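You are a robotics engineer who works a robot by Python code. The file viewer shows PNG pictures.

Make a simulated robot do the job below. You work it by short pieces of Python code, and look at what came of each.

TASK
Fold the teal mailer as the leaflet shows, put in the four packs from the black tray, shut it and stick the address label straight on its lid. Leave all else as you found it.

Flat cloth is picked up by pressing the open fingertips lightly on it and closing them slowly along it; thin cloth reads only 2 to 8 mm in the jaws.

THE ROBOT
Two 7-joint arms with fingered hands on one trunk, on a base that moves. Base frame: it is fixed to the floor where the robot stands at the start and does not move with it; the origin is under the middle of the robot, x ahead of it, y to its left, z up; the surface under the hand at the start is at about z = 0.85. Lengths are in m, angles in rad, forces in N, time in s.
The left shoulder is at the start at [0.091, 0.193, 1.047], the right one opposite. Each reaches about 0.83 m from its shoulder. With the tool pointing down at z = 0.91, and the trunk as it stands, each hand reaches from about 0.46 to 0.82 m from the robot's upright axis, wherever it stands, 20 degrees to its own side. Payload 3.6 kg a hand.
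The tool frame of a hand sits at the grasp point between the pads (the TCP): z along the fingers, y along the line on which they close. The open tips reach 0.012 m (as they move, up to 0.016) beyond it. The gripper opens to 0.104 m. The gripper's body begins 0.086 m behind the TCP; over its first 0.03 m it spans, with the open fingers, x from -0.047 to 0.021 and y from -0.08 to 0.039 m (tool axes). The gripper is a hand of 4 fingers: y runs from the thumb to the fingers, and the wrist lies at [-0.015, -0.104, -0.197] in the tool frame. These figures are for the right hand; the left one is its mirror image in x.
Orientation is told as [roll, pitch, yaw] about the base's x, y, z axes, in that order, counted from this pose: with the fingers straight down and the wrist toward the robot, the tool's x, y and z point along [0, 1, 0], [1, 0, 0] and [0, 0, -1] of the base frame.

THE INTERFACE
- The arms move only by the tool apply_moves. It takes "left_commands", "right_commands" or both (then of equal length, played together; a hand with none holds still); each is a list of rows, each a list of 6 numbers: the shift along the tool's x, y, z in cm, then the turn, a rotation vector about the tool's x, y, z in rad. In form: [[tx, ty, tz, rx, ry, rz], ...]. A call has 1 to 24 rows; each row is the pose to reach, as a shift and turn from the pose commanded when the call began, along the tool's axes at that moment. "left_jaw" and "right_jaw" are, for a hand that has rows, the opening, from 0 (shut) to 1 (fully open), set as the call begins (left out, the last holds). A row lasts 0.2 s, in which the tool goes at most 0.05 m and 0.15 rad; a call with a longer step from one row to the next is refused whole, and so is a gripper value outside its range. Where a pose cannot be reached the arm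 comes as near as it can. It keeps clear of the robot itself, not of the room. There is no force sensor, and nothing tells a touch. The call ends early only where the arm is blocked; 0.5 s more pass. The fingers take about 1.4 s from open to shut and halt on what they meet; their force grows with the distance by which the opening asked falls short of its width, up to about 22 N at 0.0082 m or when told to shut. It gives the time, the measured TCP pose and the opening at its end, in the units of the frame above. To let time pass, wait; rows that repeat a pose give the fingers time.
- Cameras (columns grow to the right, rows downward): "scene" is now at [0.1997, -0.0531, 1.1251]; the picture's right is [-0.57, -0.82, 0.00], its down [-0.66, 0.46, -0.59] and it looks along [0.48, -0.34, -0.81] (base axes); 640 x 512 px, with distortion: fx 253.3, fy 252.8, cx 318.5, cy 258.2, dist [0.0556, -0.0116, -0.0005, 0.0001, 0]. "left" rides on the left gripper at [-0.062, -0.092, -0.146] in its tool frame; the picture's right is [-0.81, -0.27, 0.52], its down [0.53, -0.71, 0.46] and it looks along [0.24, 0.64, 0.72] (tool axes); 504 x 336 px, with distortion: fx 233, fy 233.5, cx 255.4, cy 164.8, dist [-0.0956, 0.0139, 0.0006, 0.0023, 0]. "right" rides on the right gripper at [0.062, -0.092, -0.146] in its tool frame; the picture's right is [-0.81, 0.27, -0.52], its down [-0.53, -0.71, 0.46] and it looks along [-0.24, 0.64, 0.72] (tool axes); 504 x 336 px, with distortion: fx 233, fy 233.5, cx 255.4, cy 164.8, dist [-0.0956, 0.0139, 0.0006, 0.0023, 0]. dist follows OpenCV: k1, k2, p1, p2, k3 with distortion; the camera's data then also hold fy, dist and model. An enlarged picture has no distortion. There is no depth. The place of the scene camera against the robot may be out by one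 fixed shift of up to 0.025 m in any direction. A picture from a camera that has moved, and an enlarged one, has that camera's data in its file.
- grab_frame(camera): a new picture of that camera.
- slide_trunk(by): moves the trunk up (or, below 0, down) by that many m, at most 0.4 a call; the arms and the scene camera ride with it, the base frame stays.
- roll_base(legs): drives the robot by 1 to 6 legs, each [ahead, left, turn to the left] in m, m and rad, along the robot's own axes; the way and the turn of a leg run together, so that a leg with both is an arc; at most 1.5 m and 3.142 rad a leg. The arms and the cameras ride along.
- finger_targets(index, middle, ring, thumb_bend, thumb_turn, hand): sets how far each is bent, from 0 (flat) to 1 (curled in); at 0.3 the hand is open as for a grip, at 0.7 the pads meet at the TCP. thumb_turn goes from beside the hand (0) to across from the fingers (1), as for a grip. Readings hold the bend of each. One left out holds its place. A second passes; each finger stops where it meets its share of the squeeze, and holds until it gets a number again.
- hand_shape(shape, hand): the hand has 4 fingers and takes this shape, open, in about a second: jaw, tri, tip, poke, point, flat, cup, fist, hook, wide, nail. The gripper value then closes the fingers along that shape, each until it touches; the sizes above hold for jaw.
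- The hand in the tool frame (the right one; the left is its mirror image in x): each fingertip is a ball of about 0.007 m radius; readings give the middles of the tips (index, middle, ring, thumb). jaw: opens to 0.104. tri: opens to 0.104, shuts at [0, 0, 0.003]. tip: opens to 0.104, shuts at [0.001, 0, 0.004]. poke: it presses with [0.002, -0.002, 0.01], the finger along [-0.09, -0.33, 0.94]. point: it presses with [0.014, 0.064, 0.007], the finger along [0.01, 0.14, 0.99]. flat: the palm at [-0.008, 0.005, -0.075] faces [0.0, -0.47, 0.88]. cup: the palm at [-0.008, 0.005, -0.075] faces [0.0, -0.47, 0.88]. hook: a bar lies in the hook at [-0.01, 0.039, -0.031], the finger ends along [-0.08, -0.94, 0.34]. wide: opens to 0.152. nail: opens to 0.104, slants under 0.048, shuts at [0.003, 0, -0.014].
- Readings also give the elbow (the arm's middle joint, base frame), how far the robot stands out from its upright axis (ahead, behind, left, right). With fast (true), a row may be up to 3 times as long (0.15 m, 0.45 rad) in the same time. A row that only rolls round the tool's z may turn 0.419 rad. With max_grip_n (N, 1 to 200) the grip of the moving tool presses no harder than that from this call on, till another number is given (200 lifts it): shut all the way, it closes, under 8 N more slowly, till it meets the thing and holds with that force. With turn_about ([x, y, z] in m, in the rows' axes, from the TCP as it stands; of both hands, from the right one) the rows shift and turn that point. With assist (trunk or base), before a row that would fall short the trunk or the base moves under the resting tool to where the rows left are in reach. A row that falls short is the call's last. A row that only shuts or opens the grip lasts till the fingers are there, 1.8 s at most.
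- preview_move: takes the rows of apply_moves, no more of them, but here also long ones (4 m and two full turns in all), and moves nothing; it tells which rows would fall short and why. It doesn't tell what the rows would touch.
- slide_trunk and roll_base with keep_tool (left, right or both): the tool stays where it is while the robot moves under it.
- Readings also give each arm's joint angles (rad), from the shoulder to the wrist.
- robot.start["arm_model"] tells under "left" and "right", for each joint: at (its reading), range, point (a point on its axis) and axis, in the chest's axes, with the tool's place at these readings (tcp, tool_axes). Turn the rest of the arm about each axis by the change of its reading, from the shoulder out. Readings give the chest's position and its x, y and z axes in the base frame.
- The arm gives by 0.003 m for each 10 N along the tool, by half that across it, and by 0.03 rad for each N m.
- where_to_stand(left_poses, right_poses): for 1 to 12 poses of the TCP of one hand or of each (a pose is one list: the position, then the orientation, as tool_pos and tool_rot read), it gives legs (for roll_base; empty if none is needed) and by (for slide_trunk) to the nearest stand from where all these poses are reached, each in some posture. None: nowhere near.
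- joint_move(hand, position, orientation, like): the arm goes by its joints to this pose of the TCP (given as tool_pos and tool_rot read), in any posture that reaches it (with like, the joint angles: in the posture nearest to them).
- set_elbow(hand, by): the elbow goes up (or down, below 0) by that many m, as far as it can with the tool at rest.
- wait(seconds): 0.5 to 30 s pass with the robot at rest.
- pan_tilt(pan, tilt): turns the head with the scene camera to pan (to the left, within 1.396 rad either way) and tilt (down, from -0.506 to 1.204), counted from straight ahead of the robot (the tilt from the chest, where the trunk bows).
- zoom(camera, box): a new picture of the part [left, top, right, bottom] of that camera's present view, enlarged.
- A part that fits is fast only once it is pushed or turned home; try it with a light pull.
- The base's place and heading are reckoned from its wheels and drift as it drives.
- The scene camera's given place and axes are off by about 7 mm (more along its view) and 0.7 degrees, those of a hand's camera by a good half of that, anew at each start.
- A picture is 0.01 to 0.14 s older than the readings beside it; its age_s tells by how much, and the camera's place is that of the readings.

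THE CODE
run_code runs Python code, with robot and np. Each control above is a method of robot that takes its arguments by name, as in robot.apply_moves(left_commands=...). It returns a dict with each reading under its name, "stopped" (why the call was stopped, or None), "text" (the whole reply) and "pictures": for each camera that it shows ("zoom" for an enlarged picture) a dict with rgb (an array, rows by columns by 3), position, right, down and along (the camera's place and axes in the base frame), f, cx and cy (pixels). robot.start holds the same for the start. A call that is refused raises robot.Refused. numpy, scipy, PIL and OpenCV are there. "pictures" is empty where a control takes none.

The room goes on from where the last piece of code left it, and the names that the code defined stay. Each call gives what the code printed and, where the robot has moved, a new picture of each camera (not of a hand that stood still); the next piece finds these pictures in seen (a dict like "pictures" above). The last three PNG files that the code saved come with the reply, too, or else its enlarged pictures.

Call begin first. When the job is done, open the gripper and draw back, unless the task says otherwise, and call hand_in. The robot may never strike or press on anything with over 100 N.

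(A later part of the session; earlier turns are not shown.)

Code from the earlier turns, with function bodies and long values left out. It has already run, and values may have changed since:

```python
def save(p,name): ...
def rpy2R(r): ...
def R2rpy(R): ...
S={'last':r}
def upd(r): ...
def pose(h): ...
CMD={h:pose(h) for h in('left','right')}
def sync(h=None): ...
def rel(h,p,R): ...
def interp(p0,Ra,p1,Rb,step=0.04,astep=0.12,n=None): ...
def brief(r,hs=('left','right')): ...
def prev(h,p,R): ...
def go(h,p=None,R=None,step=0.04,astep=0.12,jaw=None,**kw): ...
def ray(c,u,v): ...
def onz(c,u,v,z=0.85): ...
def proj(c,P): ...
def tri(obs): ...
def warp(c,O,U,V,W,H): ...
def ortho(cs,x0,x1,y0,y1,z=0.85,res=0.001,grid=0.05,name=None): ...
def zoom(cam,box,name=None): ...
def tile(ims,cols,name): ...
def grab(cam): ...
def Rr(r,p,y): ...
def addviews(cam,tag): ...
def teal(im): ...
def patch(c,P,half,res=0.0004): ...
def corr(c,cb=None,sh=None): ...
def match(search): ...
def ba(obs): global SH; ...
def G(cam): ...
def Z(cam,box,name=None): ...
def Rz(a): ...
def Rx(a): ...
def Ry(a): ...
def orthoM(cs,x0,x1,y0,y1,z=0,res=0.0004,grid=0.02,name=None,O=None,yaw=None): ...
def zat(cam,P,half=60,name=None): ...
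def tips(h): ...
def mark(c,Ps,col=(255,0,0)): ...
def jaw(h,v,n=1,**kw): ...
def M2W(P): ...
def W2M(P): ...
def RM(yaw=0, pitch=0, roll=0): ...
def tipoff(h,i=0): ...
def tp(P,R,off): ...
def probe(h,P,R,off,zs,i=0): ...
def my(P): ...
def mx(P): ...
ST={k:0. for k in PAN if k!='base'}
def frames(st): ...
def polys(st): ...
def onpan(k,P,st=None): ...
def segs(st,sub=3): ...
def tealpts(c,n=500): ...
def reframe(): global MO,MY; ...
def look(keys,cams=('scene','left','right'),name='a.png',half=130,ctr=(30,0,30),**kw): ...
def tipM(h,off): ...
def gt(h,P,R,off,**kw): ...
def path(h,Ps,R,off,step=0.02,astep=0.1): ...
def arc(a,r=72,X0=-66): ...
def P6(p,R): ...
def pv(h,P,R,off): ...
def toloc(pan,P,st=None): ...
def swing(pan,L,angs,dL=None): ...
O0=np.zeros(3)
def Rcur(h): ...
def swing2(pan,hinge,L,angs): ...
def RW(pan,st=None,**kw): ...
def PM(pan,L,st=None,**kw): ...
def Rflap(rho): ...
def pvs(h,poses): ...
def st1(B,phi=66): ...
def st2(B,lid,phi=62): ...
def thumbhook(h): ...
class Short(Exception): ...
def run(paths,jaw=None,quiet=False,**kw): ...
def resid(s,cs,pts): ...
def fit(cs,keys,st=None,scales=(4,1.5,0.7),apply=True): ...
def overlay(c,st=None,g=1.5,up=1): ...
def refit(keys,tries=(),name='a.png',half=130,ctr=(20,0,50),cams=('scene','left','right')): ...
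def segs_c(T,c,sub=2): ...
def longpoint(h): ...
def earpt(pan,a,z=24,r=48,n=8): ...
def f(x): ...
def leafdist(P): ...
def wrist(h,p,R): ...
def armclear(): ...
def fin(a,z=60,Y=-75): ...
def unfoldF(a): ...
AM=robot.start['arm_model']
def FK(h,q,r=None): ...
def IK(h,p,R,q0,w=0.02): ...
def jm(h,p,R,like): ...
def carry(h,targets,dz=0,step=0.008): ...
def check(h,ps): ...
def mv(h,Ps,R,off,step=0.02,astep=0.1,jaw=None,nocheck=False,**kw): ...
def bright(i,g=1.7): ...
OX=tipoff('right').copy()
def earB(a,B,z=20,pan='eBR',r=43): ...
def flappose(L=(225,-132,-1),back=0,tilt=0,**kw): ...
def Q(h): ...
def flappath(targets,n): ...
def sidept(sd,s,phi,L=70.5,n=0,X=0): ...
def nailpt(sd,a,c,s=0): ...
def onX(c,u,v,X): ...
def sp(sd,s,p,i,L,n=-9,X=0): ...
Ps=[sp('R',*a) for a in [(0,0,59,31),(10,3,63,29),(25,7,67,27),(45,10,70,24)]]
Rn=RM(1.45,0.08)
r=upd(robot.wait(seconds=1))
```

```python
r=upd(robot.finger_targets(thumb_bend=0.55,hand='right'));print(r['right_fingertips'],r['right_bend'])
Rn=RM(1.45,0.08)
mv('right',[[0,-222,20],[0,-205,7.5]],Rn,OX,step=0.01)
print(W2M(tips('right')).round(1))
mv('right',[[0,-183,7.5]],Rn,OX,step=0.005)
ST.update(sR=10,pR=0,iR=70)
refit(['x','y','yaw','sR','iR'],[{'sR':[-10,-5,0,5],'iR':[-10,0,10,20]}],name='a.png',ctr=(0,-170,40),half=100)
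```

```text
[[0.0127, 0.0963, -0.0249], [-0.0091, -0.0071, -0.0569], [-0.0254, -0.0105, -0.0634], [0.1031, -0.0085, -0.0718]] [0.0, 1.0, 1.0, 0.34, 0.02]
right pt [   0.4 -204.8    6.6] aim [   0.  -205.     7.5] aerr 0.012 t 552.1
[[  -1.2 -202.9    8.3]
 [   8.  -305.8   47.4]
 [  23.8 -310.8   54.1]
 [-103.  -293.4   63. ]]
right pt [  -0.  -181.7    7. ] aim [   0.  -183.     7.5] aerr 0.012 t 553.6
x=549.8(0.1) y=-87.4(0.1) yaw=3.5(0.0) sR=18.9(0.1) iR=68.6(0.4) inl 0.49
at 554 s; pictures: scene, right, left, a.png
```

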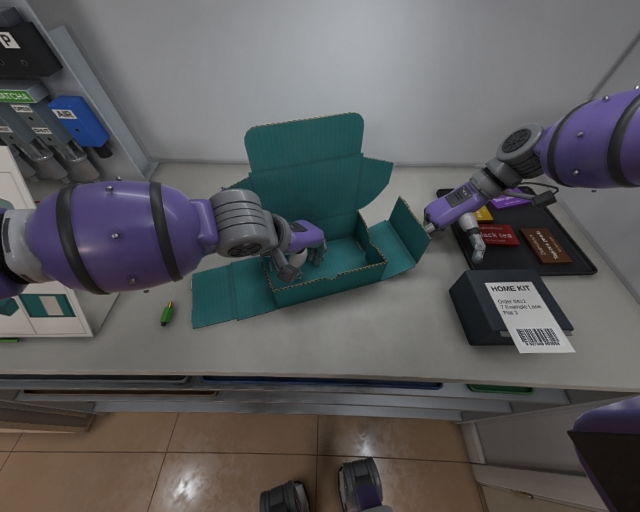

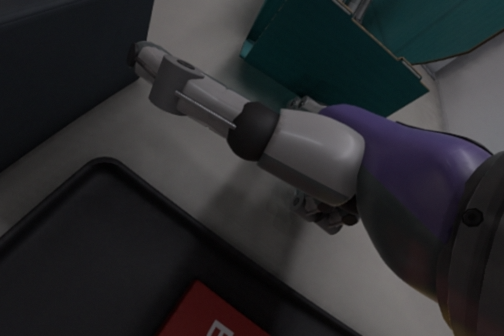

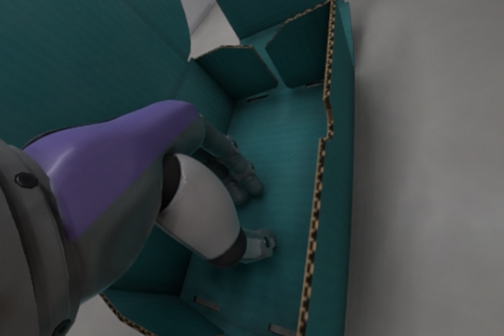

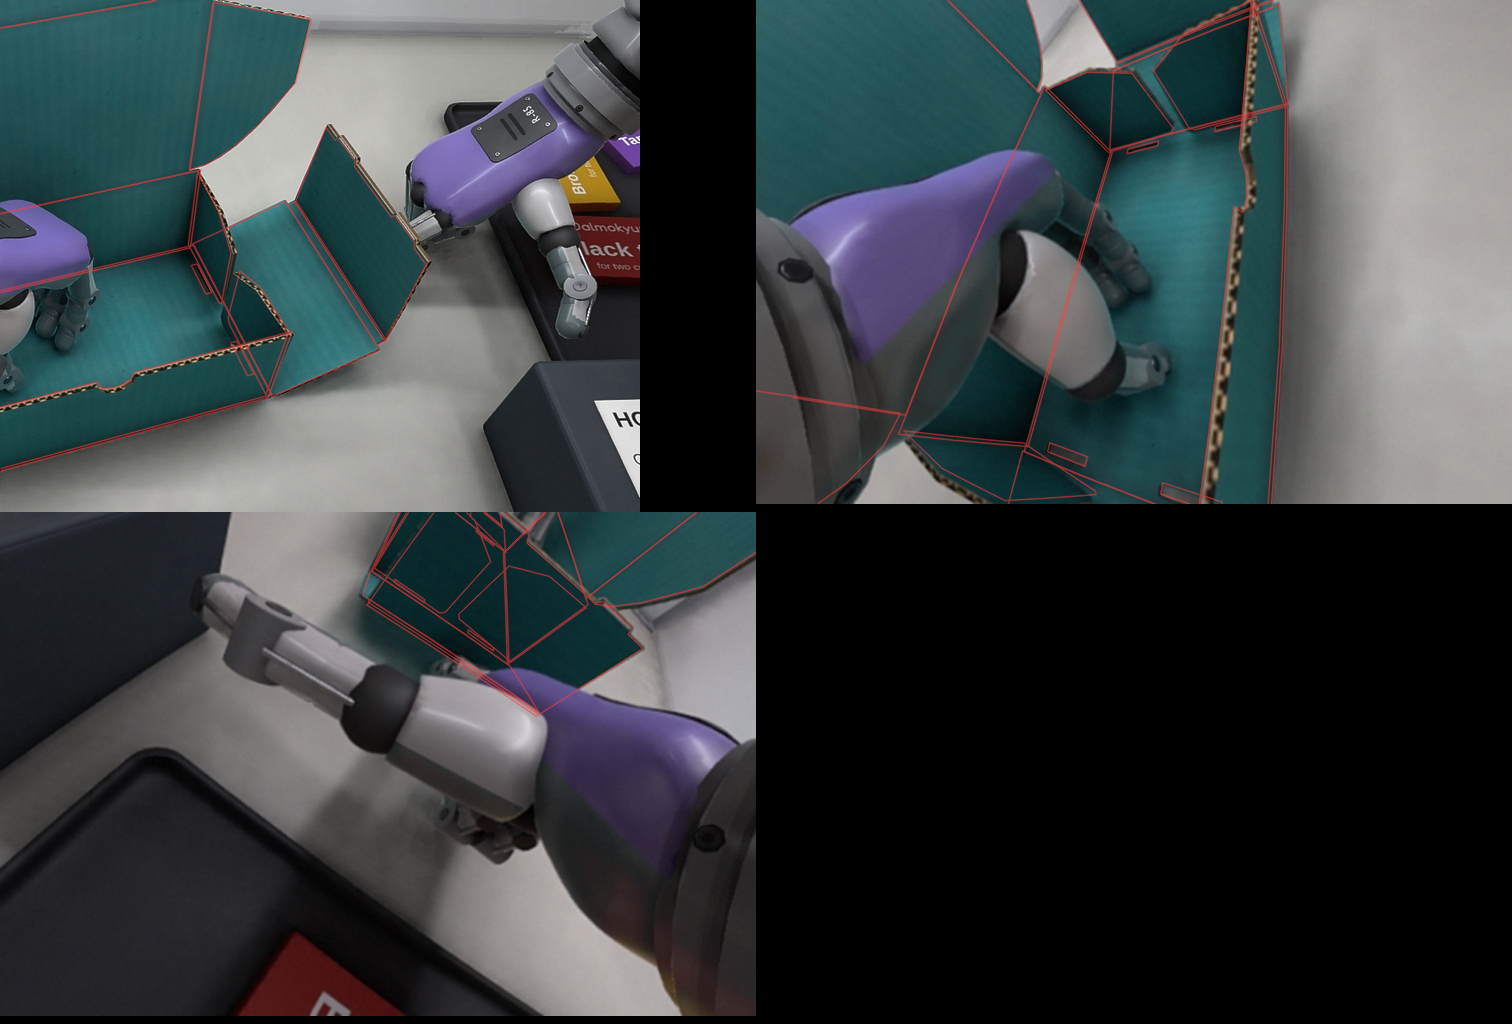

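```python
reframe()
Rn=RM(1.45,0.08)
def circ(sd,th,r,X=0):
    sg=-1 if sd=='R' else 1;t=np.radians(th);return np.array([X,sg*(108+r*np.cos(t)),-1+r*np.sin(t)])
Ps=[circ('R',*a) for a in [(10,72),(18,68),(28,65),(40,62),(52,61),(64,60),(73,60),(80.5,60)]]
print(Ps[-1])
mv('right',Ps,Rn,OX,step=0.012)
ST.update(sR=90,pR=0,iR=65)
refit(['x','y','yaw','sR','iR'],[{'sR':[-10,-5,0],'iR':[-10,0,10]}],name='a.png',ctr=(0,-90,60),half=100)
```

```text
[   0.     -117.9029   58.1771]
right pt [  -0.4 -119.1   56.2] aim [   0.  -117.9   58.2] aerr 0.004 t 556.3
x=549.8(0.1) y=-87.0(0.1) yaw=3.3(0.1) sR=91.5(0.2) iR=65.6(0.3) inl 0.40
at 556 s; pictures: scene, right, a.png
```

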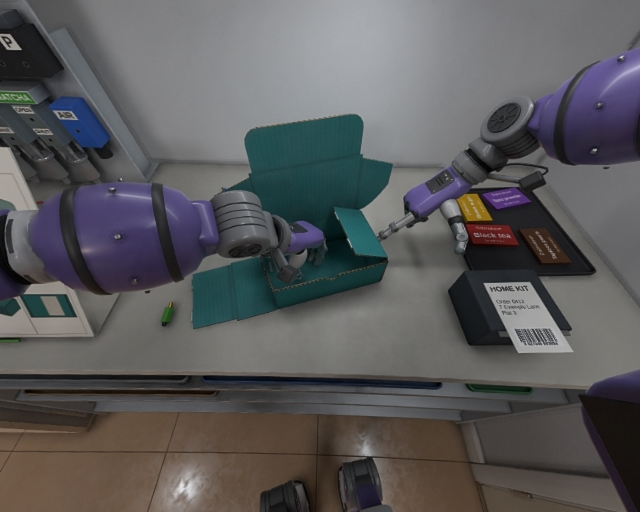

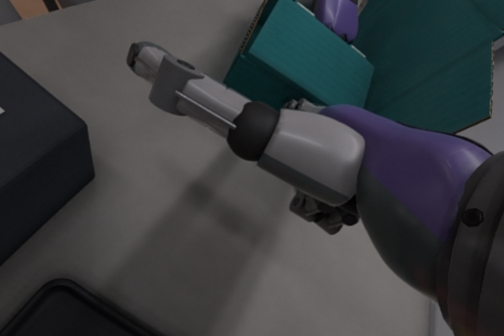

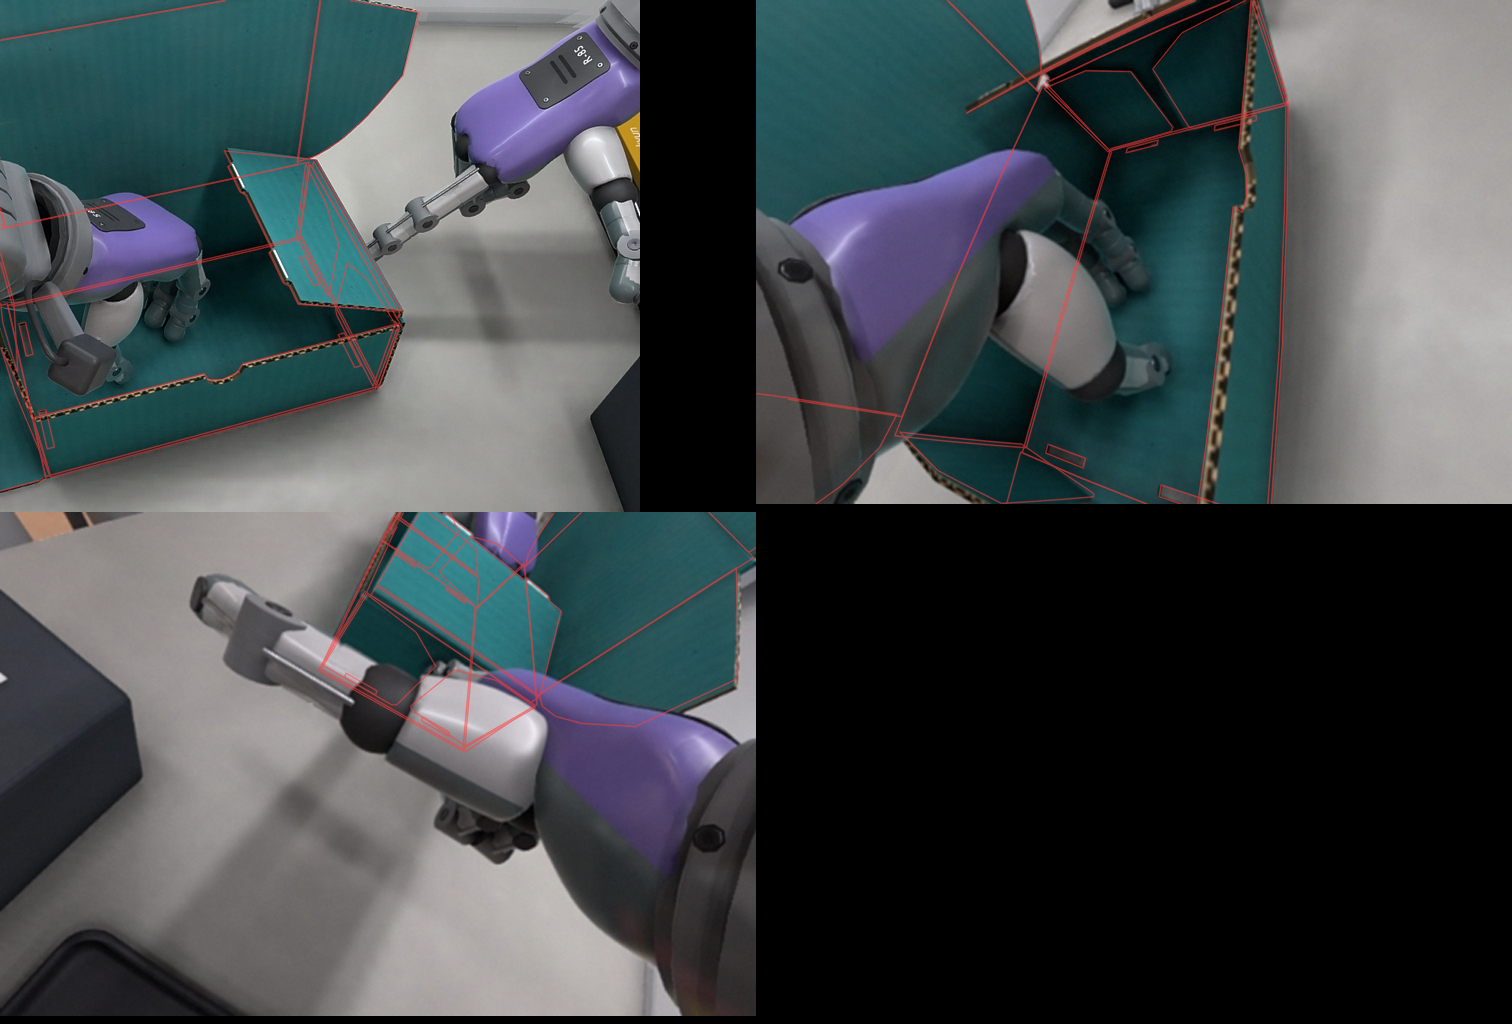

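```python
reframe()
Rn=RM(1.45,0.08)
upd(robot.wait(seconds=1))
mv('right',[circ('R',65,60),circ('R',48,62),[0,-185,75],[0,-190,135]],Rn,OX,step=0.015)
upd(robot.hand_shape(shape='jaw',hand='right'));jaw('right',0.58);r=upd(robot.wait(seconds=0.7));print(r['right_fingertips'],r['right_bend'])
ST.update(sR=58,pR=0,iR=66)
refit(['x','y','yaw','sR','iR'],[{'sR':[-5,0,5],'iR':[-5,0,5]}],name='a.png',ctr=(0,-90,60),half=100);reframe()
OFm=np.array([0,0.0372,0.003])
for hd in (1.57,1.45):
    Rj=RM(hd,-0.45)
    ps=path('right',[[-6,-150,135],[-6,-72,88],[-6,-93,40]],[Rj,Rj,RM(hd,0)],OFm,step=0.03)
    print(hd,len(ps),pvs('right',ps))
    q=Q('right')
    for p,R in ps[::3]:
        q,e=IK('right',p,R,q);print(q.round(2),round(e,3),FK('right',q)[2][3].round(3))
```

```text
right pt [  -2.2 -190.3  135.6] aim [   0 -190  135] aerr 0.007 t 560.4
[[0.0053, 0.0372, 0.0036], [-0.0115, 0.0378, 0.0041], [-0.0267, 0.0364, -0.0004], [-0.0001, -0.0382, 0.0027]] [0.47, 0.47, 0.47, 0.47, 0.99]
x=550.1(0.1) y=-87.6(0.1) yaw=3.5(0.1) sR=62.5(0.2) iR=62.6(0.4) inl 0.50
1.57 15 right hand would fall short: row 9, 10 (row 9: joint 1, 5 at its end (1 is at the shoulder); short by 0.024 m and 0.017 rad; another posture of the arm reaches the last pose; with assist the robot looks for a place from which the rows are in reach)
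[-0.74  2.03  0.77  1.33  2.56 -1.21 -1.69] 0.0 [ 0.301 -0.462  1.259]
[-0.89  2.04  0.87  1.3   2.8  -1.27 -1.85] 0.0 [ 0.309 -0.46   1.239]
[-1.14  2.04  1.14  1.33  2.85 -1.26 -1.88] 0.006 [ 0.314 -0.458  1.205]
[-1.14  2.11  1.06  1.48  2.85 -1.02 -1.87] 0.053 [ 0.331 -0.446  1.203]
[-1.03  2.15  0.94  1.53  2.66 -0.92 -1.72] 0.0 [ 0.34  -0.44   1.222]
1.45 15 right hand would fall short: row 9, 10 (row 9: joint 1, 5 at its end (1 is at the shoulder); short by 0.012 m and 0.017 rad; another posture of the arm reaches the last pose; with assist the robot looks for a place from which the rows are in reach)
[-0.73  2.02  0.77  1.35  2.56 -1.19 -1.67] 0.0 [ 0.297 -0.464  1.259]
[-0.85  1.98  0.86  1.38  2.79 -1.18 -1.79] 0.0 [ 0.293 -0.469  1.24 ]
[-1.13  1.96  1.13  1.45  2.85 -1.12 -1.83] 0.001 [ 0.291 -0.471  1.206]
[-1.14  2.03  1.06  1.58  2.85 -0.89 -1.82] 0.043 [ 0.311 -0.459  1.203]
[-1.    2.09  0.92  1.63  2.64 -0.8  -1.62] 0.0 [ 0.324 -0.451  1.224]
at 564 s; pictures: scene, right, a.png
```

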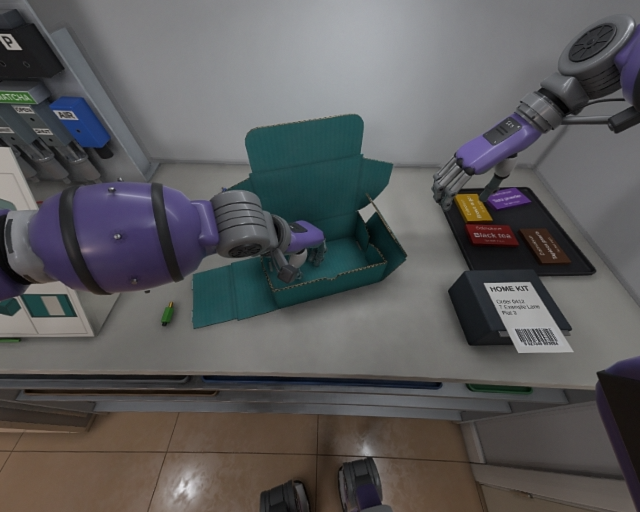

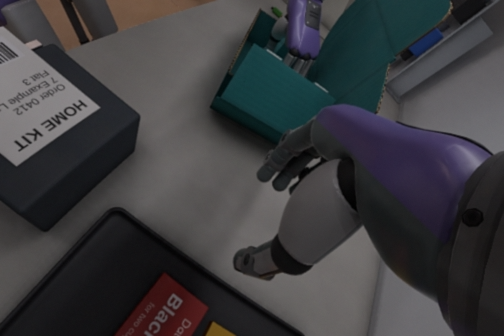

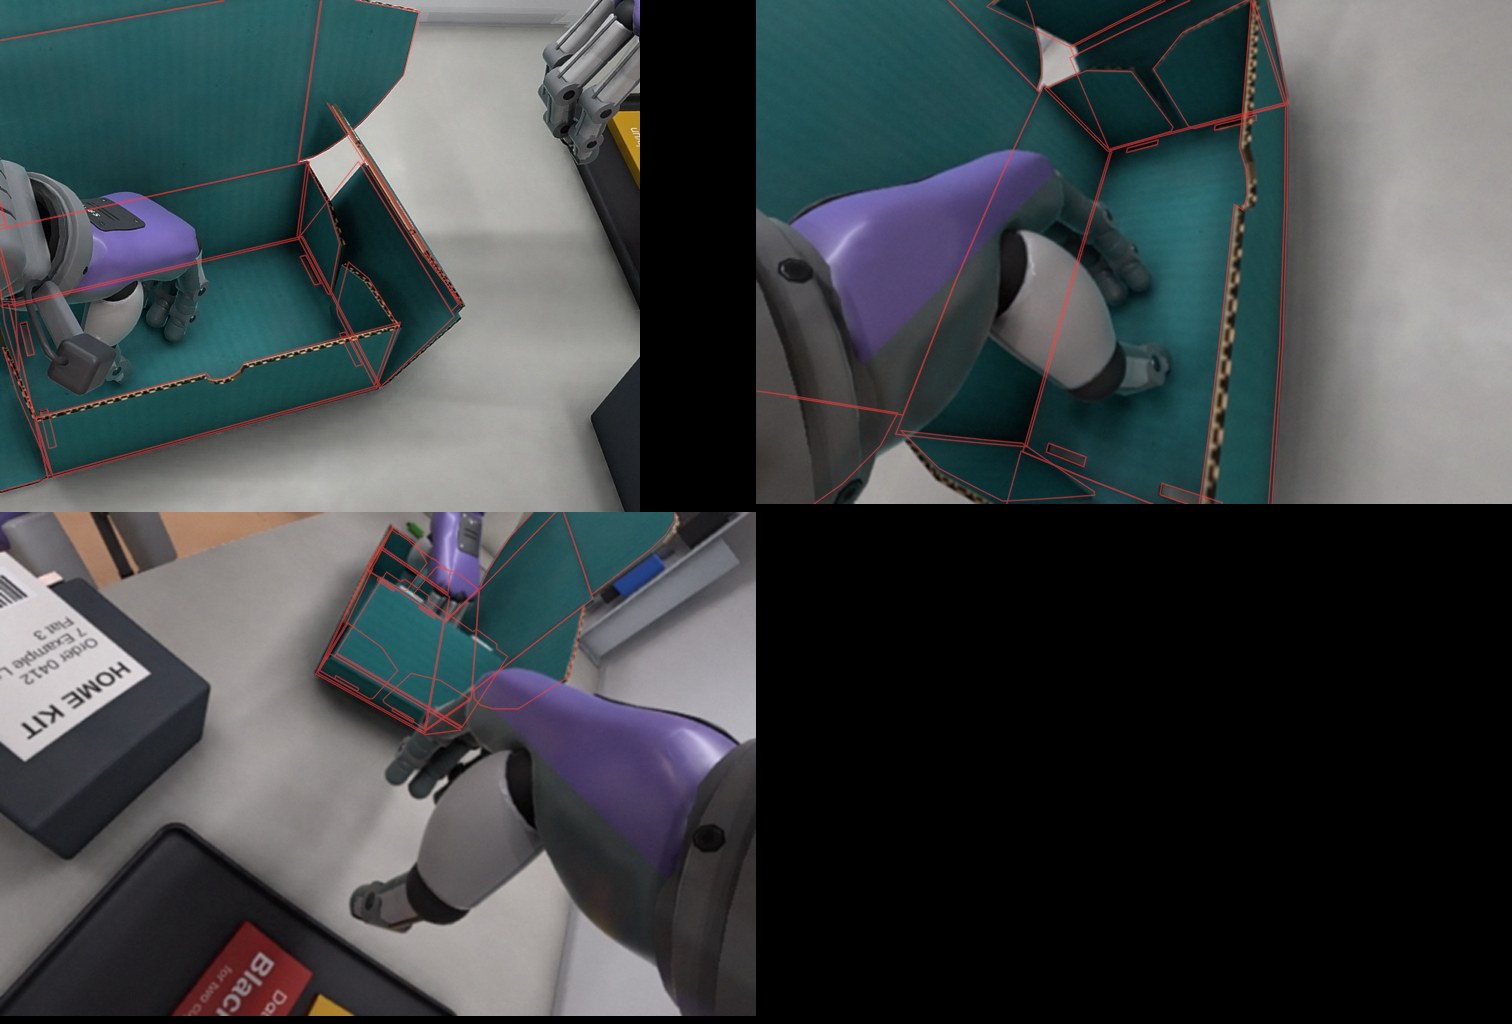

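```python
def margin(h,q):
    rg=np.array(AM[h]['range']);return np.minimum(q-rg[:,0],rg[:,1]-q).min()
def families(h,ps,n=40,seed=0):
    rg=np.array(AM[h]['range']);rng=np.random.default_rng(seed);out=[]
    for k in range(n):
        q=rg[:,0]+rng.random(7)*(rg[:,1]-rg[:,0])
        q,e=IK(h,*ps[0],q,w=0.005)
        if e>0.01: continue
        q0=q.copy();m=9;em=0;els=[]
        for p,R in ps:
            q,e=IK(h,p,R,q);m=min(m,margin(h,q));em=max(em,e);els.append(FK(h,q)[2][3])
        if em<0.01: out.append((round(m,2),q0.round(2),q.round(2),els[0].round(2),els[-1].round(2)))
    out.sort(key=lambda t:-t[0]);return out
Rj=RM(1.57,-0.45)
ps=[tp(P,R,OFm) for P,R in [([-6,-190,150],RM(1.57,-0.2)),([-6,-140,122],Rj),([-6,-72,88],Rj),([-6,-65,55],RM(1.57,-0.2)),([-6,-93,40],RM(1.57,0))]]
for f in families('right',ps)[:14]: print(f)
print(Q('right'),S['last']['right_elbow'])
```

```text
(np.float64(0.56), array([ 1.83,  1.18, -1.5 ,  1.33, -0.76,  1.45,  1.56]), array([ 1.78,  1.04, -1.67,  1.59, -1.03,  1.04,  1.82]), array([ 0.29, -0.47,  1.19]), array([ 0.33, -0.45,  1.17]))
(np.float64(0.35), array([ 1.32,  1.06, -0.7 ,  1.33,  2.06, -1.66, -1.42]), array([ 1.21,  0.94, -0.85,  1.59,  1.74, -1.36, -1.2 ]), array([ 0.29, -0.46,  1.13]), array([ 0.31, -0.43,  1.09]))
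(np.float64(0.17), array([ 1.16,  0.91, -0.32,  1.33,  1.83, -1.84, -1.35]), array([ 1.01,  0.77, -0.47,  1.59,  1.53, -1.59, -1.18]), array([ 0.3 , -0.43,  1.09]), array([ 0.3 , -0.4 ,  1.04]))
(np.float64(0.08), array([ 2.31,  0.06,  2.21,  1.33, -1.81, -1.86, -2.8 ]), array([ 2.22, -0.27,  2.33,  1.59, -1.62, -1.5 , -2.85]), array([ 0.45, -0.23,  1.3 ]), array([ 0.45, -0.13,  1.27]))
(np.float64(0.04), array([-0.8 ,  2.04,  0.86,  1.33, -0.43,  1.31,  1.36]), array([-0.84,  2.27,  0.67,  1.59, -0.48,  0.78,  1.48]), array([ 0.3 , -0.46,  1.25]), array([ 0.36, -0.42,  1.26]))
(np.float64(0.01), array([ 2.5 ,  1.03, -2.56,  1.33, -0.26,  1.27,  1.25]), array([ 2.34,  0.84, -2.56,  1.59, -0.39,  0.76,  1.41]), array([ 0.31, -0.45,  1.28]), array([ 0.36, -0.41,  1.27]))
(np.float64(0.01), array([ 1.12,  0.76, -0.09,  1.33, -1.49,  2.  ,  1.83]), array([ 0.93,  0.61, -0.24,  1.59, -1.78,  1.78,  1.94]), array([ 0.32, -0.41,  1.06]), array([ 0.3 , -0.37,  1.  ]))
(np.float64(0.01), array([-0.97,  1.99,  1.14,  1.33, -0.56,  1.36,  1.45]), array([-0.87,  2.24,  0.73,  1.59, -0.55,  0.8 ,  1.52]), array([ 0.3 , -0.47,  1.23]), array([ 0.36, -0.42,  1.25]))
(np.float64(0.01), array([ 1.12,  0.76, -0.09,  1.33, -1.49,  2.  ,  1.83]), array([ 0.93,  0.61, -0.24,  1.59, -1.78,  1.78,  1.94]), array([ 0.32, -0.41,  1.06]), array([ 0.3 , -0.37,  1.  ]))
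(np.float64(0.01), array([-0.5 ,  2.4 ,  0.05,  1.33,  0.24,  1.27,  0.91]), array([-0.66,  2.56,  0.21,  1.59,  0.19,  0.73,  0.99]), array([ 0.35, -0.4 ,  1.33]), array([ 0.39, -0.36,  1.31]))
(np.float64(0.01), array([ 1.12,  0.76, -0.09,  1.33, -1.49,  2.  ,  1.83]), array([ 0.93,  0.61, -0.24,  1.59, -1.78,  1.78,  1.94]), array([ 0.32, -0.41,  1.06]), array([ 0.3 , -0.37,  1.  ]))
(np.float64(0.01), array([ 2.2 , -0.01,  2.04,  1.33,  1.49,  2.  ,  0.32]), array([ 2.16, -0.33,  2.23,  1.59,  1.6 ,  1.59,  0.29]), array([ 0.46, -0.21,  1.27]), array([ 0.45, -0.11,  1.25]))
(np.float64(0.01), array([ 2.5 ,  1.03, -2.56,  1.33, -0.26,  1.27,  1.25]), array([ 2.34,  0.84, -2.56,  1.59, -0.39,  0.76,  1.41]), array([ 0.31, -0.45,  1.28]), array([ 0.36, -0.41,  1.27]))
(np.float64(0.01), array([ 2.2 , -0.01,  2.03,  1.33,  1.49,  2.  ,  0.32]), array([ 2.16, -0.33,  2.23,  1.59,  1.6 ,  1.59,  0.29]), array([ 0.46, -0.21,  1.27]), array([ 0.45, -0.11,  1.25]))
[-0.7    2.035  0.74   1.339  2.489 -1.197 -1.639] [0.3004, -0.462, 1.2632]
at 564 s; pictures: none, as the robot has not moved
```

```python
mv('right',[[-20,-250,190]],RM(1.3,0),O0,step=0.03)
print(Q('right'),S['last']['right_elbow'])
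r=upd(robot.set_elbow(hand='right',by=-0.15));print(r['text'][:300]);print(Q('right'),S['last']['right_elbow'],W2M(pose('right')[0]).round(1))
p,R=CMD['right'];q1,e=IK('right',p,R,np.array([1.32,1.06,-0.7,1.33,2.06,-1.66,-1.42]));print(q1.round(2),e)
q0=Q('right')
for s in np.linspace(0,1,7):
    a,b,pts=FK('right',q0+(q1-q0)*s);print(W2M(a).round(),pts[3].round(2))
```

```text
right pt [ -22.  -249.1  190.3] aim [ -20 -250  190] aerr 0.004 t 564.8
[-0.445  1.904  0.728  1.574  2.423 -1.185 -1.309] [0.2551, -0.4815, 1.2752]
time_s: 566.7
left_tool_pos: [0.5486, -0.058, 0.8664]
left_tool_rot: [-0.004, 0.005, -0.941]
left_finger_gap: 0.0318
left_shape: jaw
left_bend: [0.57, 0.59, 0.58, 0.56, 1.0]
left_fingertips: [[-0.0055, 0.0222, 0.0047], [0.0114, 0.0215, 0.0032], [0.0283, 0.0232, -0.0006], [0.0003, -0.0239, 0.0016]]
l
[-1.066  1.82   1.536  1.571  2.187 -1.34  -1.166] [0.2531, -0.4847, 1.2223] [ -19.4 -248.9  192.5]
[ 1.36  1.23 -0.68  1.58  1.94 -1.55 -1.05] 0.00023581095626734987
[ -19. -249.  192.] [ 0.25 -0.49  1.22]
[ -42. -307.  211.] [ 0.22 -0.5   1.24]
[ -68. -345.  212.] [ 0.19 -0.5   1.23]
[ -82. -354.  198.] [ 0.17 -0.5   1.21]
[ -75. -334.  181.] [ 0.18 -0.5   1.18]
[ -51. -295.  176.] [ 0.22 -0.49  1.16]
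[ -20. -250.  190.] [ 0.26 -0.48  1.16]
at 567 s; pictures: scene, right
```

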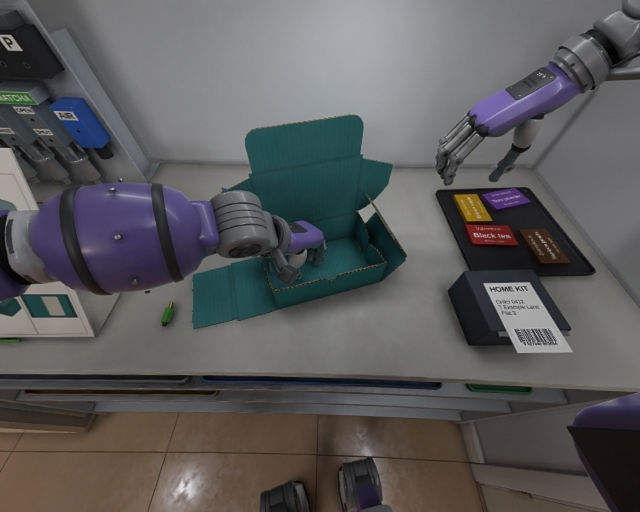

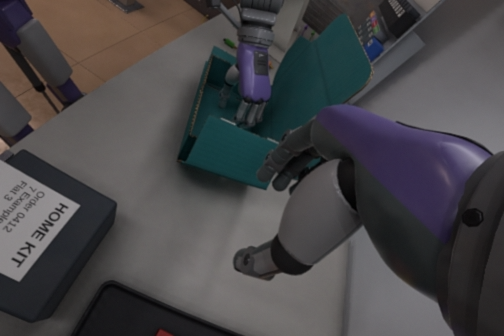

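```python
sync('right')
for P,hd in [([-20,-250,190],1.3),([-60,-190,220],1.0),([-80,-170,220],0.8)]:
    p,R=tp(P,RM(hd,0),O0)
    q0,e0=IK('right',p,R,Q('right'));q1,e=IK('right',p,R,np.array([1.32,1.06,-0.7,1.33,2.06,-1.66,-1.42]));print(q0.round(2),q1.round(2),e0,e)
    for s in np.linspace(0,1,5):
        a,b,pts=FK('right',q0+(q1-q0)*s);print('  ',W2M(a).round(),'el',pts[3].round(2),'wr',pts[5].round(2),'cam',(a+b@np.array([0.062,-0.092,-0.146])).round(2))
```

```text
[-1.07  1.82  1.53  1.58  2.18 -1.34 -1.16] [ 1.36  1.23 -0.68  1.58  1.94 -1.55 -1.05] 4.824994496456555e-06 0.0002358109715434973
   [ -20. -250.  190.] el [ 0.25 -0.49  1.22] wr [ 0.54 -0.44  1.24] cam [ 0.47 -0.42  1.19]
   [ -56. -330.  212.] el [ 0.2  -0.5   1.24] wr [ 0.49 -0.5   1.27] cam [ 0.42 -0.47  1.21]
   [ -82. -353.  197.] el [ 0.17 -0.5   1.21] wr [ 0.46 -0.54  1.25] cam [ 0.39 -0.49  1.2 ]
   [ -64. -316.  176.] el [ 0.2  -0.5   1.16] wr [ 0.48 -0.52  1.22] cam [ 0.41 -0.47  1.17]
   [ -20. -250.  190.] el [ 0.26 -0.48  1.16] wr [ 0.54 -0.44  1.24] cam [ 0.47 -0.42  1.19]
[-1.    1.66  1.58  2.01  1.99 -1.16 -0.57] [ 1.31  1.43 -0.66  2.01  1.91 -1.26 -0.53] 0.0004625430377939164 0.0006771514882483807
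   [ -60. -190.  220.] el [ 0.2  -0.5   1.22] wr [ 0.46 -0.38  1.27] cam [ 0.4  -0.33  1.22]
   [ -69. -218.  224.] el [ 0.18 -0.5   1.23] wr [ 0.45 -0.4   1.27] cam [ 0.39 -0.35  1.22]
   [ -74. -227.  221.] el [ 0.18 -0.5   1.21] wr [ 0.44 -0.41  1.27] cam [ 0.39 -0.36  1.22]
   [ -70. -214.  217.] el [ 0.19 -0.5   1.2 ] wr [ 0.45 -0.4   1.26] cam [ 0.39 -0.35  1.21]
   [ -60. -190.  220.] el [ 0.21 -0.5   1.2 ] wr [ 0.46 -0.38  1.27] cam [ 0.4  -0.33  1.22]
[-1.    1.59  1.6   2.21  1.82 -1.09 -0.22] [ 1.31  1.55 -0.69  2.21  1.81 -1.11 -0.22] 0.0007747417138737289 0.0009698084220914751
   [ -80. -170.  220.] el [ 0.18 -0.5   1.22] wr [ 0.42 -0.35  1.27] cam [ 0.37 -0.29  1.22]
   [ -81. -175.  220.] el [ 0.18 -0.5   1.22] wr [ 0.42 -0.35  1.27] cam [ 0.37 -0.29  1.22]
   [ -82. -176.  220.] el [ 0.18 -0.5   1.22] wr [ 0.42 -0.36  1.27] cam [ 0.37 -0.3   1.22]
   [ -81. -174.  220.] el [ 0.18 -0.5   1.22] wr [ 0.42 -0.36  1.27] cam [ 0.37 -0.29  1.22]
   [ -80. -170.  220.] el [ 0.18 -0.5   1.22] wr [ 0.42 -0.35  1.27] cam [ 0.37 -0.29  1.22]
at 567 s; pictures: none, as the robot has not moved
```

```python
mv('right',[[-75,-180,220]],RM(0.85,0),O0,step=0.025)
print(Q('right'),S['last']['right_elbow'])
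p,R=CMD['right']
jm('right',p,R,[1.25,1.25,-0.65,2.2,1.6,-1.3,-0.2])
print(Q('right'),S['last']['right_elbow'])
Rj=RM(1.57,-0.45)
ps=path('right',[[-6,-180,160],[-6,-150,135],[-6,-72,88],[-6,-93,40]],[RM(1.4,-0.3),Rj,Rj,RM(1.57,0)],OFm,step=0.04,astep=0.14)
print(len(ps),pvs('right',ps))
```

```text
right pt [ -78.4 -179.2  217.8] aim [ -75 -180  220] aerr 0.006 t 568.2
[-0.951  1.585  1.525  2.157  1.864 -1.086 -0.333] [0.1806, -0.5049, 1.223]
right pos [ 0.4869 -0.2718  1.0719] rot [-0.006 -0.003  0.909] gap 0.06 elbow [0.1879, -0.5057, 1.2166] q [-1.182, 1.599, 1.815, 2.147, 1.876, -1.124, -0.323]
[-1.182  1.599  1.815  2.147  1.876 -1.124 -0.323] [0.1879, -0.5057, 1.2166]
14 every row is in reach
at 573 s; pictures: scene, right
```

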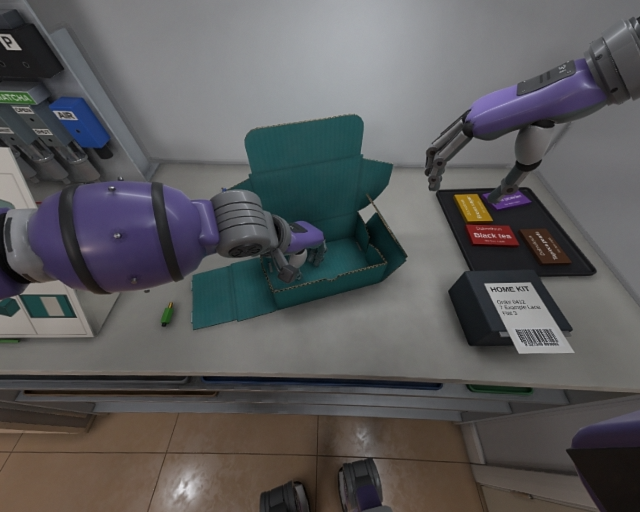

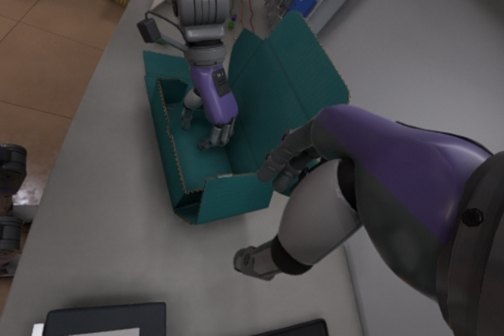

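```python
print(S['last']['text'][-600:])
p,R=tp([-30,-170,200],RM(1.3,-0.2),OFm)
q1,e=IK('right',p,R,np.array([1.32,1.06,-0.7,1.5,2.06,-1.66,-1.2]));print(q1.round(2),e)
q0=Q('right')
for s in np.linspace(0,1,7):
    a,b,pts=FK('right',q0+(q1-q0)*s);print('  ',W2M(a).round(),'el',pts[3].round(2),'wr',pts[5].round(2))
```

```text
gap: 0.06
right_shape: jaw
right_bend: [0.47, 0.47, 0.47, 0.47, 0.99]
right_fingertips: [[0.0053, 0.0372, 0.0036], [-0.0115, 0.0378, 0.0041], [-0.0267, 0.0364, -0.0004], [-0.0001, -0.0382, 0.0027]]
right_joint angles: [-1.182, 1.599, 1.815, 2.147, 1.876, -1.124, -0.323]
right_elbow: [0.1879, -0.5057, 1.2166]
trunk travel left (down, up): [-0.437, 0.1]
robot x, y, heading: [0.0887, -0.0015, 0.002]
stands out: [0.525, 0.26, 0.366, 0.569]
chest position: [0.1293, 0.0002, 1.2168]
chest axes: [[0.911, 0.002, -0.4124], [-0.0023, 1.0, -0.0003], [0.4124, 0.0012, 0.911]]
head pan, tilt: [-0.248, 0.948]
[ 1.22  1.33 -0.62  1.72  2.17 -1.35 -1.07] 0.00032347507901630325
   [ -74. -180.  220.] el [ 0.19 -0.5   1.21] wr [ 0.43 -0.36  1.27]
   [ -76. -212.  218.] el [ 0.17 -0.5   1.21] wr [ 0.43 -0.39  1.27]
   [ -79. -235.  213.] el [ 0.16 -0.51  1.2 ] wr [ 0.44 -0.42  1.26]
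   [ -77. -243.  204.] el [ 0.16 -0.5   1.18] wr [ 0.44 -0.45  1.24]
   [ -69. -238.  196.] el [ 0.18 -0.5   1.17] wr [ 0.46 -0.45  1.23]
   [ -56. -223.  192.] el [ 0.2  -0.5   1.16] wr [ 0.48 -0.45  1.22]
   [ -40. -206.  196.] el [ 0.23 -0.49  1.16] wr [ 0.51 -0.44  1.22]
at 573 s; pictures: none, as the robot has not moved
```

```python
q1,e=IK('right',p,R,np.array([1.25,1.1,-0.65,1.6,2.0,-1.5,-1.0]));print(q1.round(2),e)
jm('right',p,R,q1)
Rj=RM(1.57,-0.45)
ps=path('right',[[-6,-150,135],[-6,-72,88],[-6,-93,40]],[Rj,Rj,RM(1.57,0)],OFm,step=0.04,astep=0.14)
print(len(ps),pvs('right',ps))
```

```text
[ 1.17  1.31 -0.55  1.72  2.15 -1.37 -1.05] 0.00022675694893877965
right pos [ 0.5224 -0.2954  1.0464] rot [-0.001 -0.199  1.359] gap 0.06 elbow [0.2322, -0.4899, 1.15] q [1.148, 1.309, -0.499, 1.731, 2.138, -1.389, -1.038]
10 every row is in reach
at 577 s; pictures: scene, right
```

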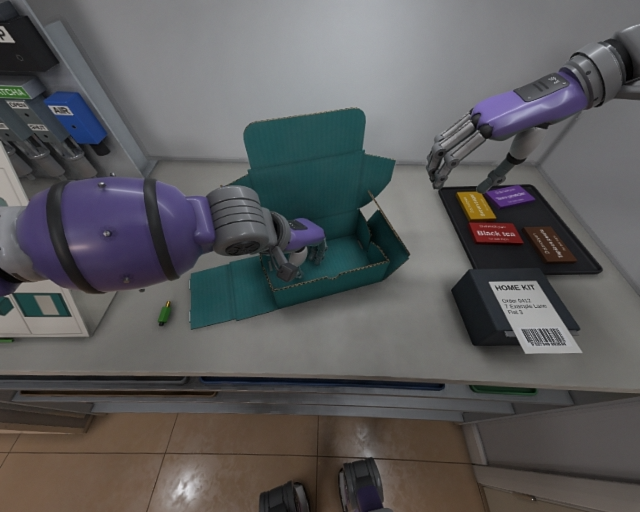

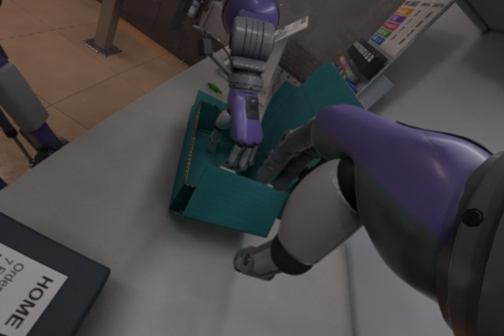

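```python
Rj=RM(1.57,-0.45)
mv('right',[[-6,-150,135]],Rj,OFm,step=0.025)
print(Q('right'),S['last']['right_elbow'],W2M(pose('left')[0]).round(1))
mv('right',[[-6,-126,112],[-6,-105,104],[-6,-84,95],[-6,-72,87]],Rj,OFm,step=0.008)
print(W2M(tips('right')).round(1))
ST.update(sR=80,pR=20,iR=80)
refit(['x','y','yaw','sR','iR'],[{'sR':[-10,0,10],'iR':[-20,-10,0,10]}],name='a.png',ctr=(0,-90,60),half=90)
```

```text
right pt [  -5.8 -150.9  136.5] aim [  -6 -150  135] aerr 0.003 t 578.4
[ 1.162  0.981 -0.548  1.302  2.182 -1.627 -1.461] [0.2964, -0.4457, 1.0815] [ 0.9 30.2 14.3]
right pt [ -6.2 -71.5  87.2] aim [ -6 -72  87] aerr 0.006 t 581.5
[[ -11.4  -71.2   86.6]
 [   5.2  -70.7   86.7]
 [  20.5  -73.8   90. ]
 [  -6.1 -139.4   54.4]]
x=548.2(0.1) y=-87.5(0.1) yaw=3.6(0.1) sR=89.7(0.2) iR=75.4(0.3) inl 0.38
at 581 s; pictures: scene, right, left, a.png
```

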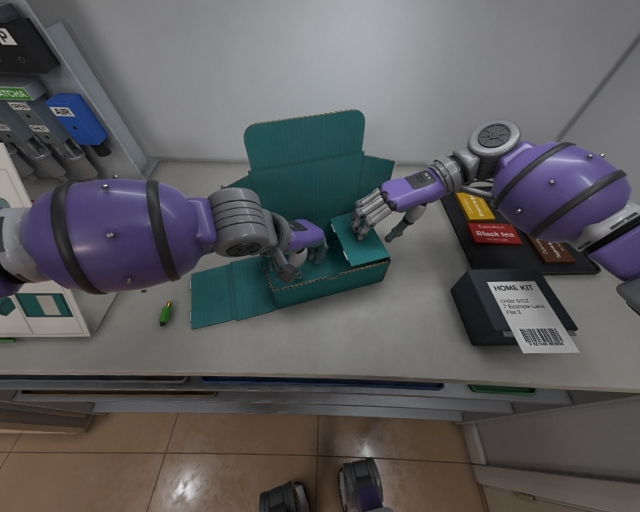

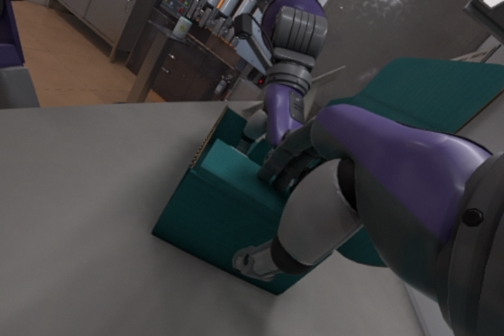

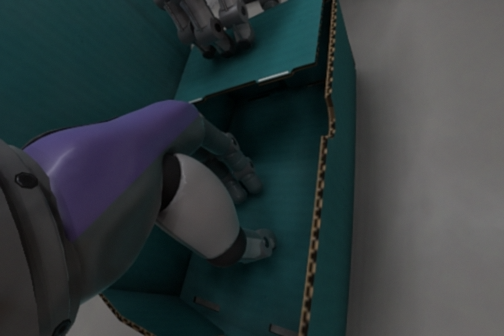

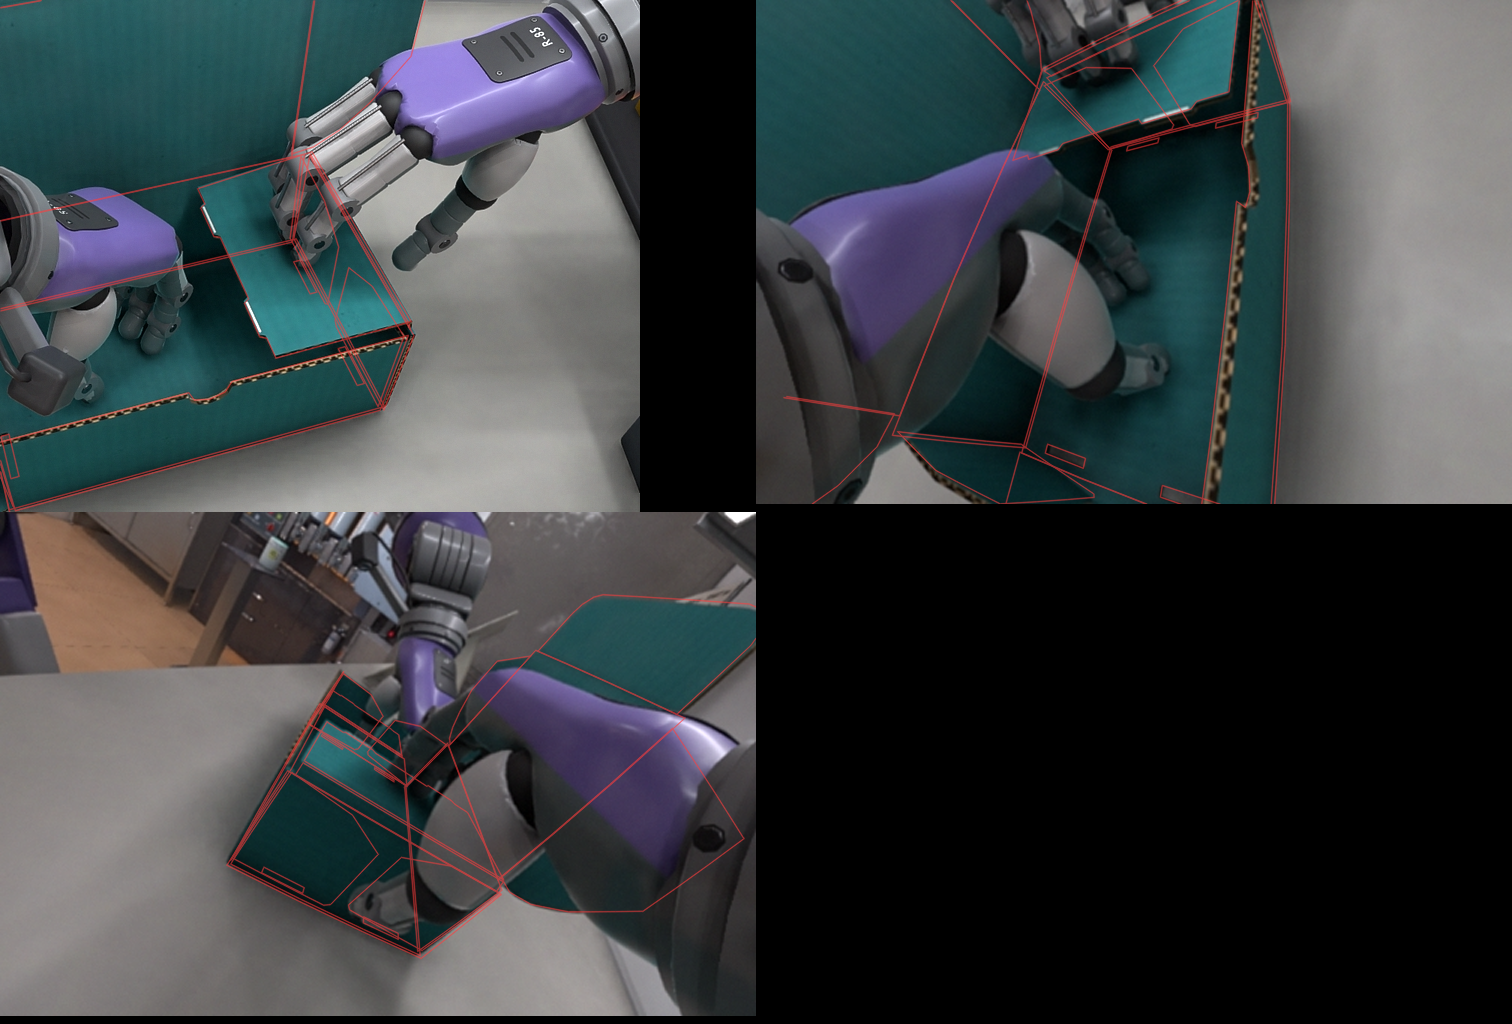

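```python
reframe()
r=upd(robot.finger_targets(thumb_bend=0.63,hand='right'));print(r['right_fingertips'],r['right_bend']);print(W2M(tips('right')).round(1))
OTh=tipoff('right',3)
T0=tipM('right',OTh);print(T0)
mv('right',[[-5,-118,T0[2]-3],[-5,-118,50],[-5,-118,38]],[RM(1.57,-0.42),RM(1.57,-0.22),RM(1.57,0)],OTh,step=0.005,astep=0.04)
print(W2M(tips('right')).round(1))
ST.update(sR=90,pR=60,iR=82)
refit(['x','y','yaw','sR','iR','F'],[{'iR':[-20,-10,0,10]}],name='a.png',ctr=(0,-90,60),half=90)
```

```text
[[0.0053, 0.0372, 0.0036], [-0.0113, 0.0377, 0.0039], [-0.0267, 0.0364, -0.0004], [0.0015, -0.0184, 0.0035]] [0.47, 0.47, 0.47, 0.63, 1.0]
[[  -9.8  -71.6   86.9]
 [   6.8  -71.1   87. ]
 [  22.2  -74.2   90.3]
 [  -6.1 -121.7   62.7]]
[  -5.8385 -122.0473   62.3657]
right pt [  -6.1 -117.4   37.8] aim [  -5 -118   38] aerr 0.006 t 585.5
[[ -10.   -61.9   37.7]
 [   6.2  -62.5   37.7]
 [  22.   -62.6   41.8]
 [  -6.1 -117.4   37.8]]
x=548.0(0.1) y=-88.0(0.1) yaw=3.5(0.1) sR=89.7(0.2) iR=74.0(0.5) F=90.7(0.1) inl 0.35
at 586 s; pictures: scene, right, a.png
```

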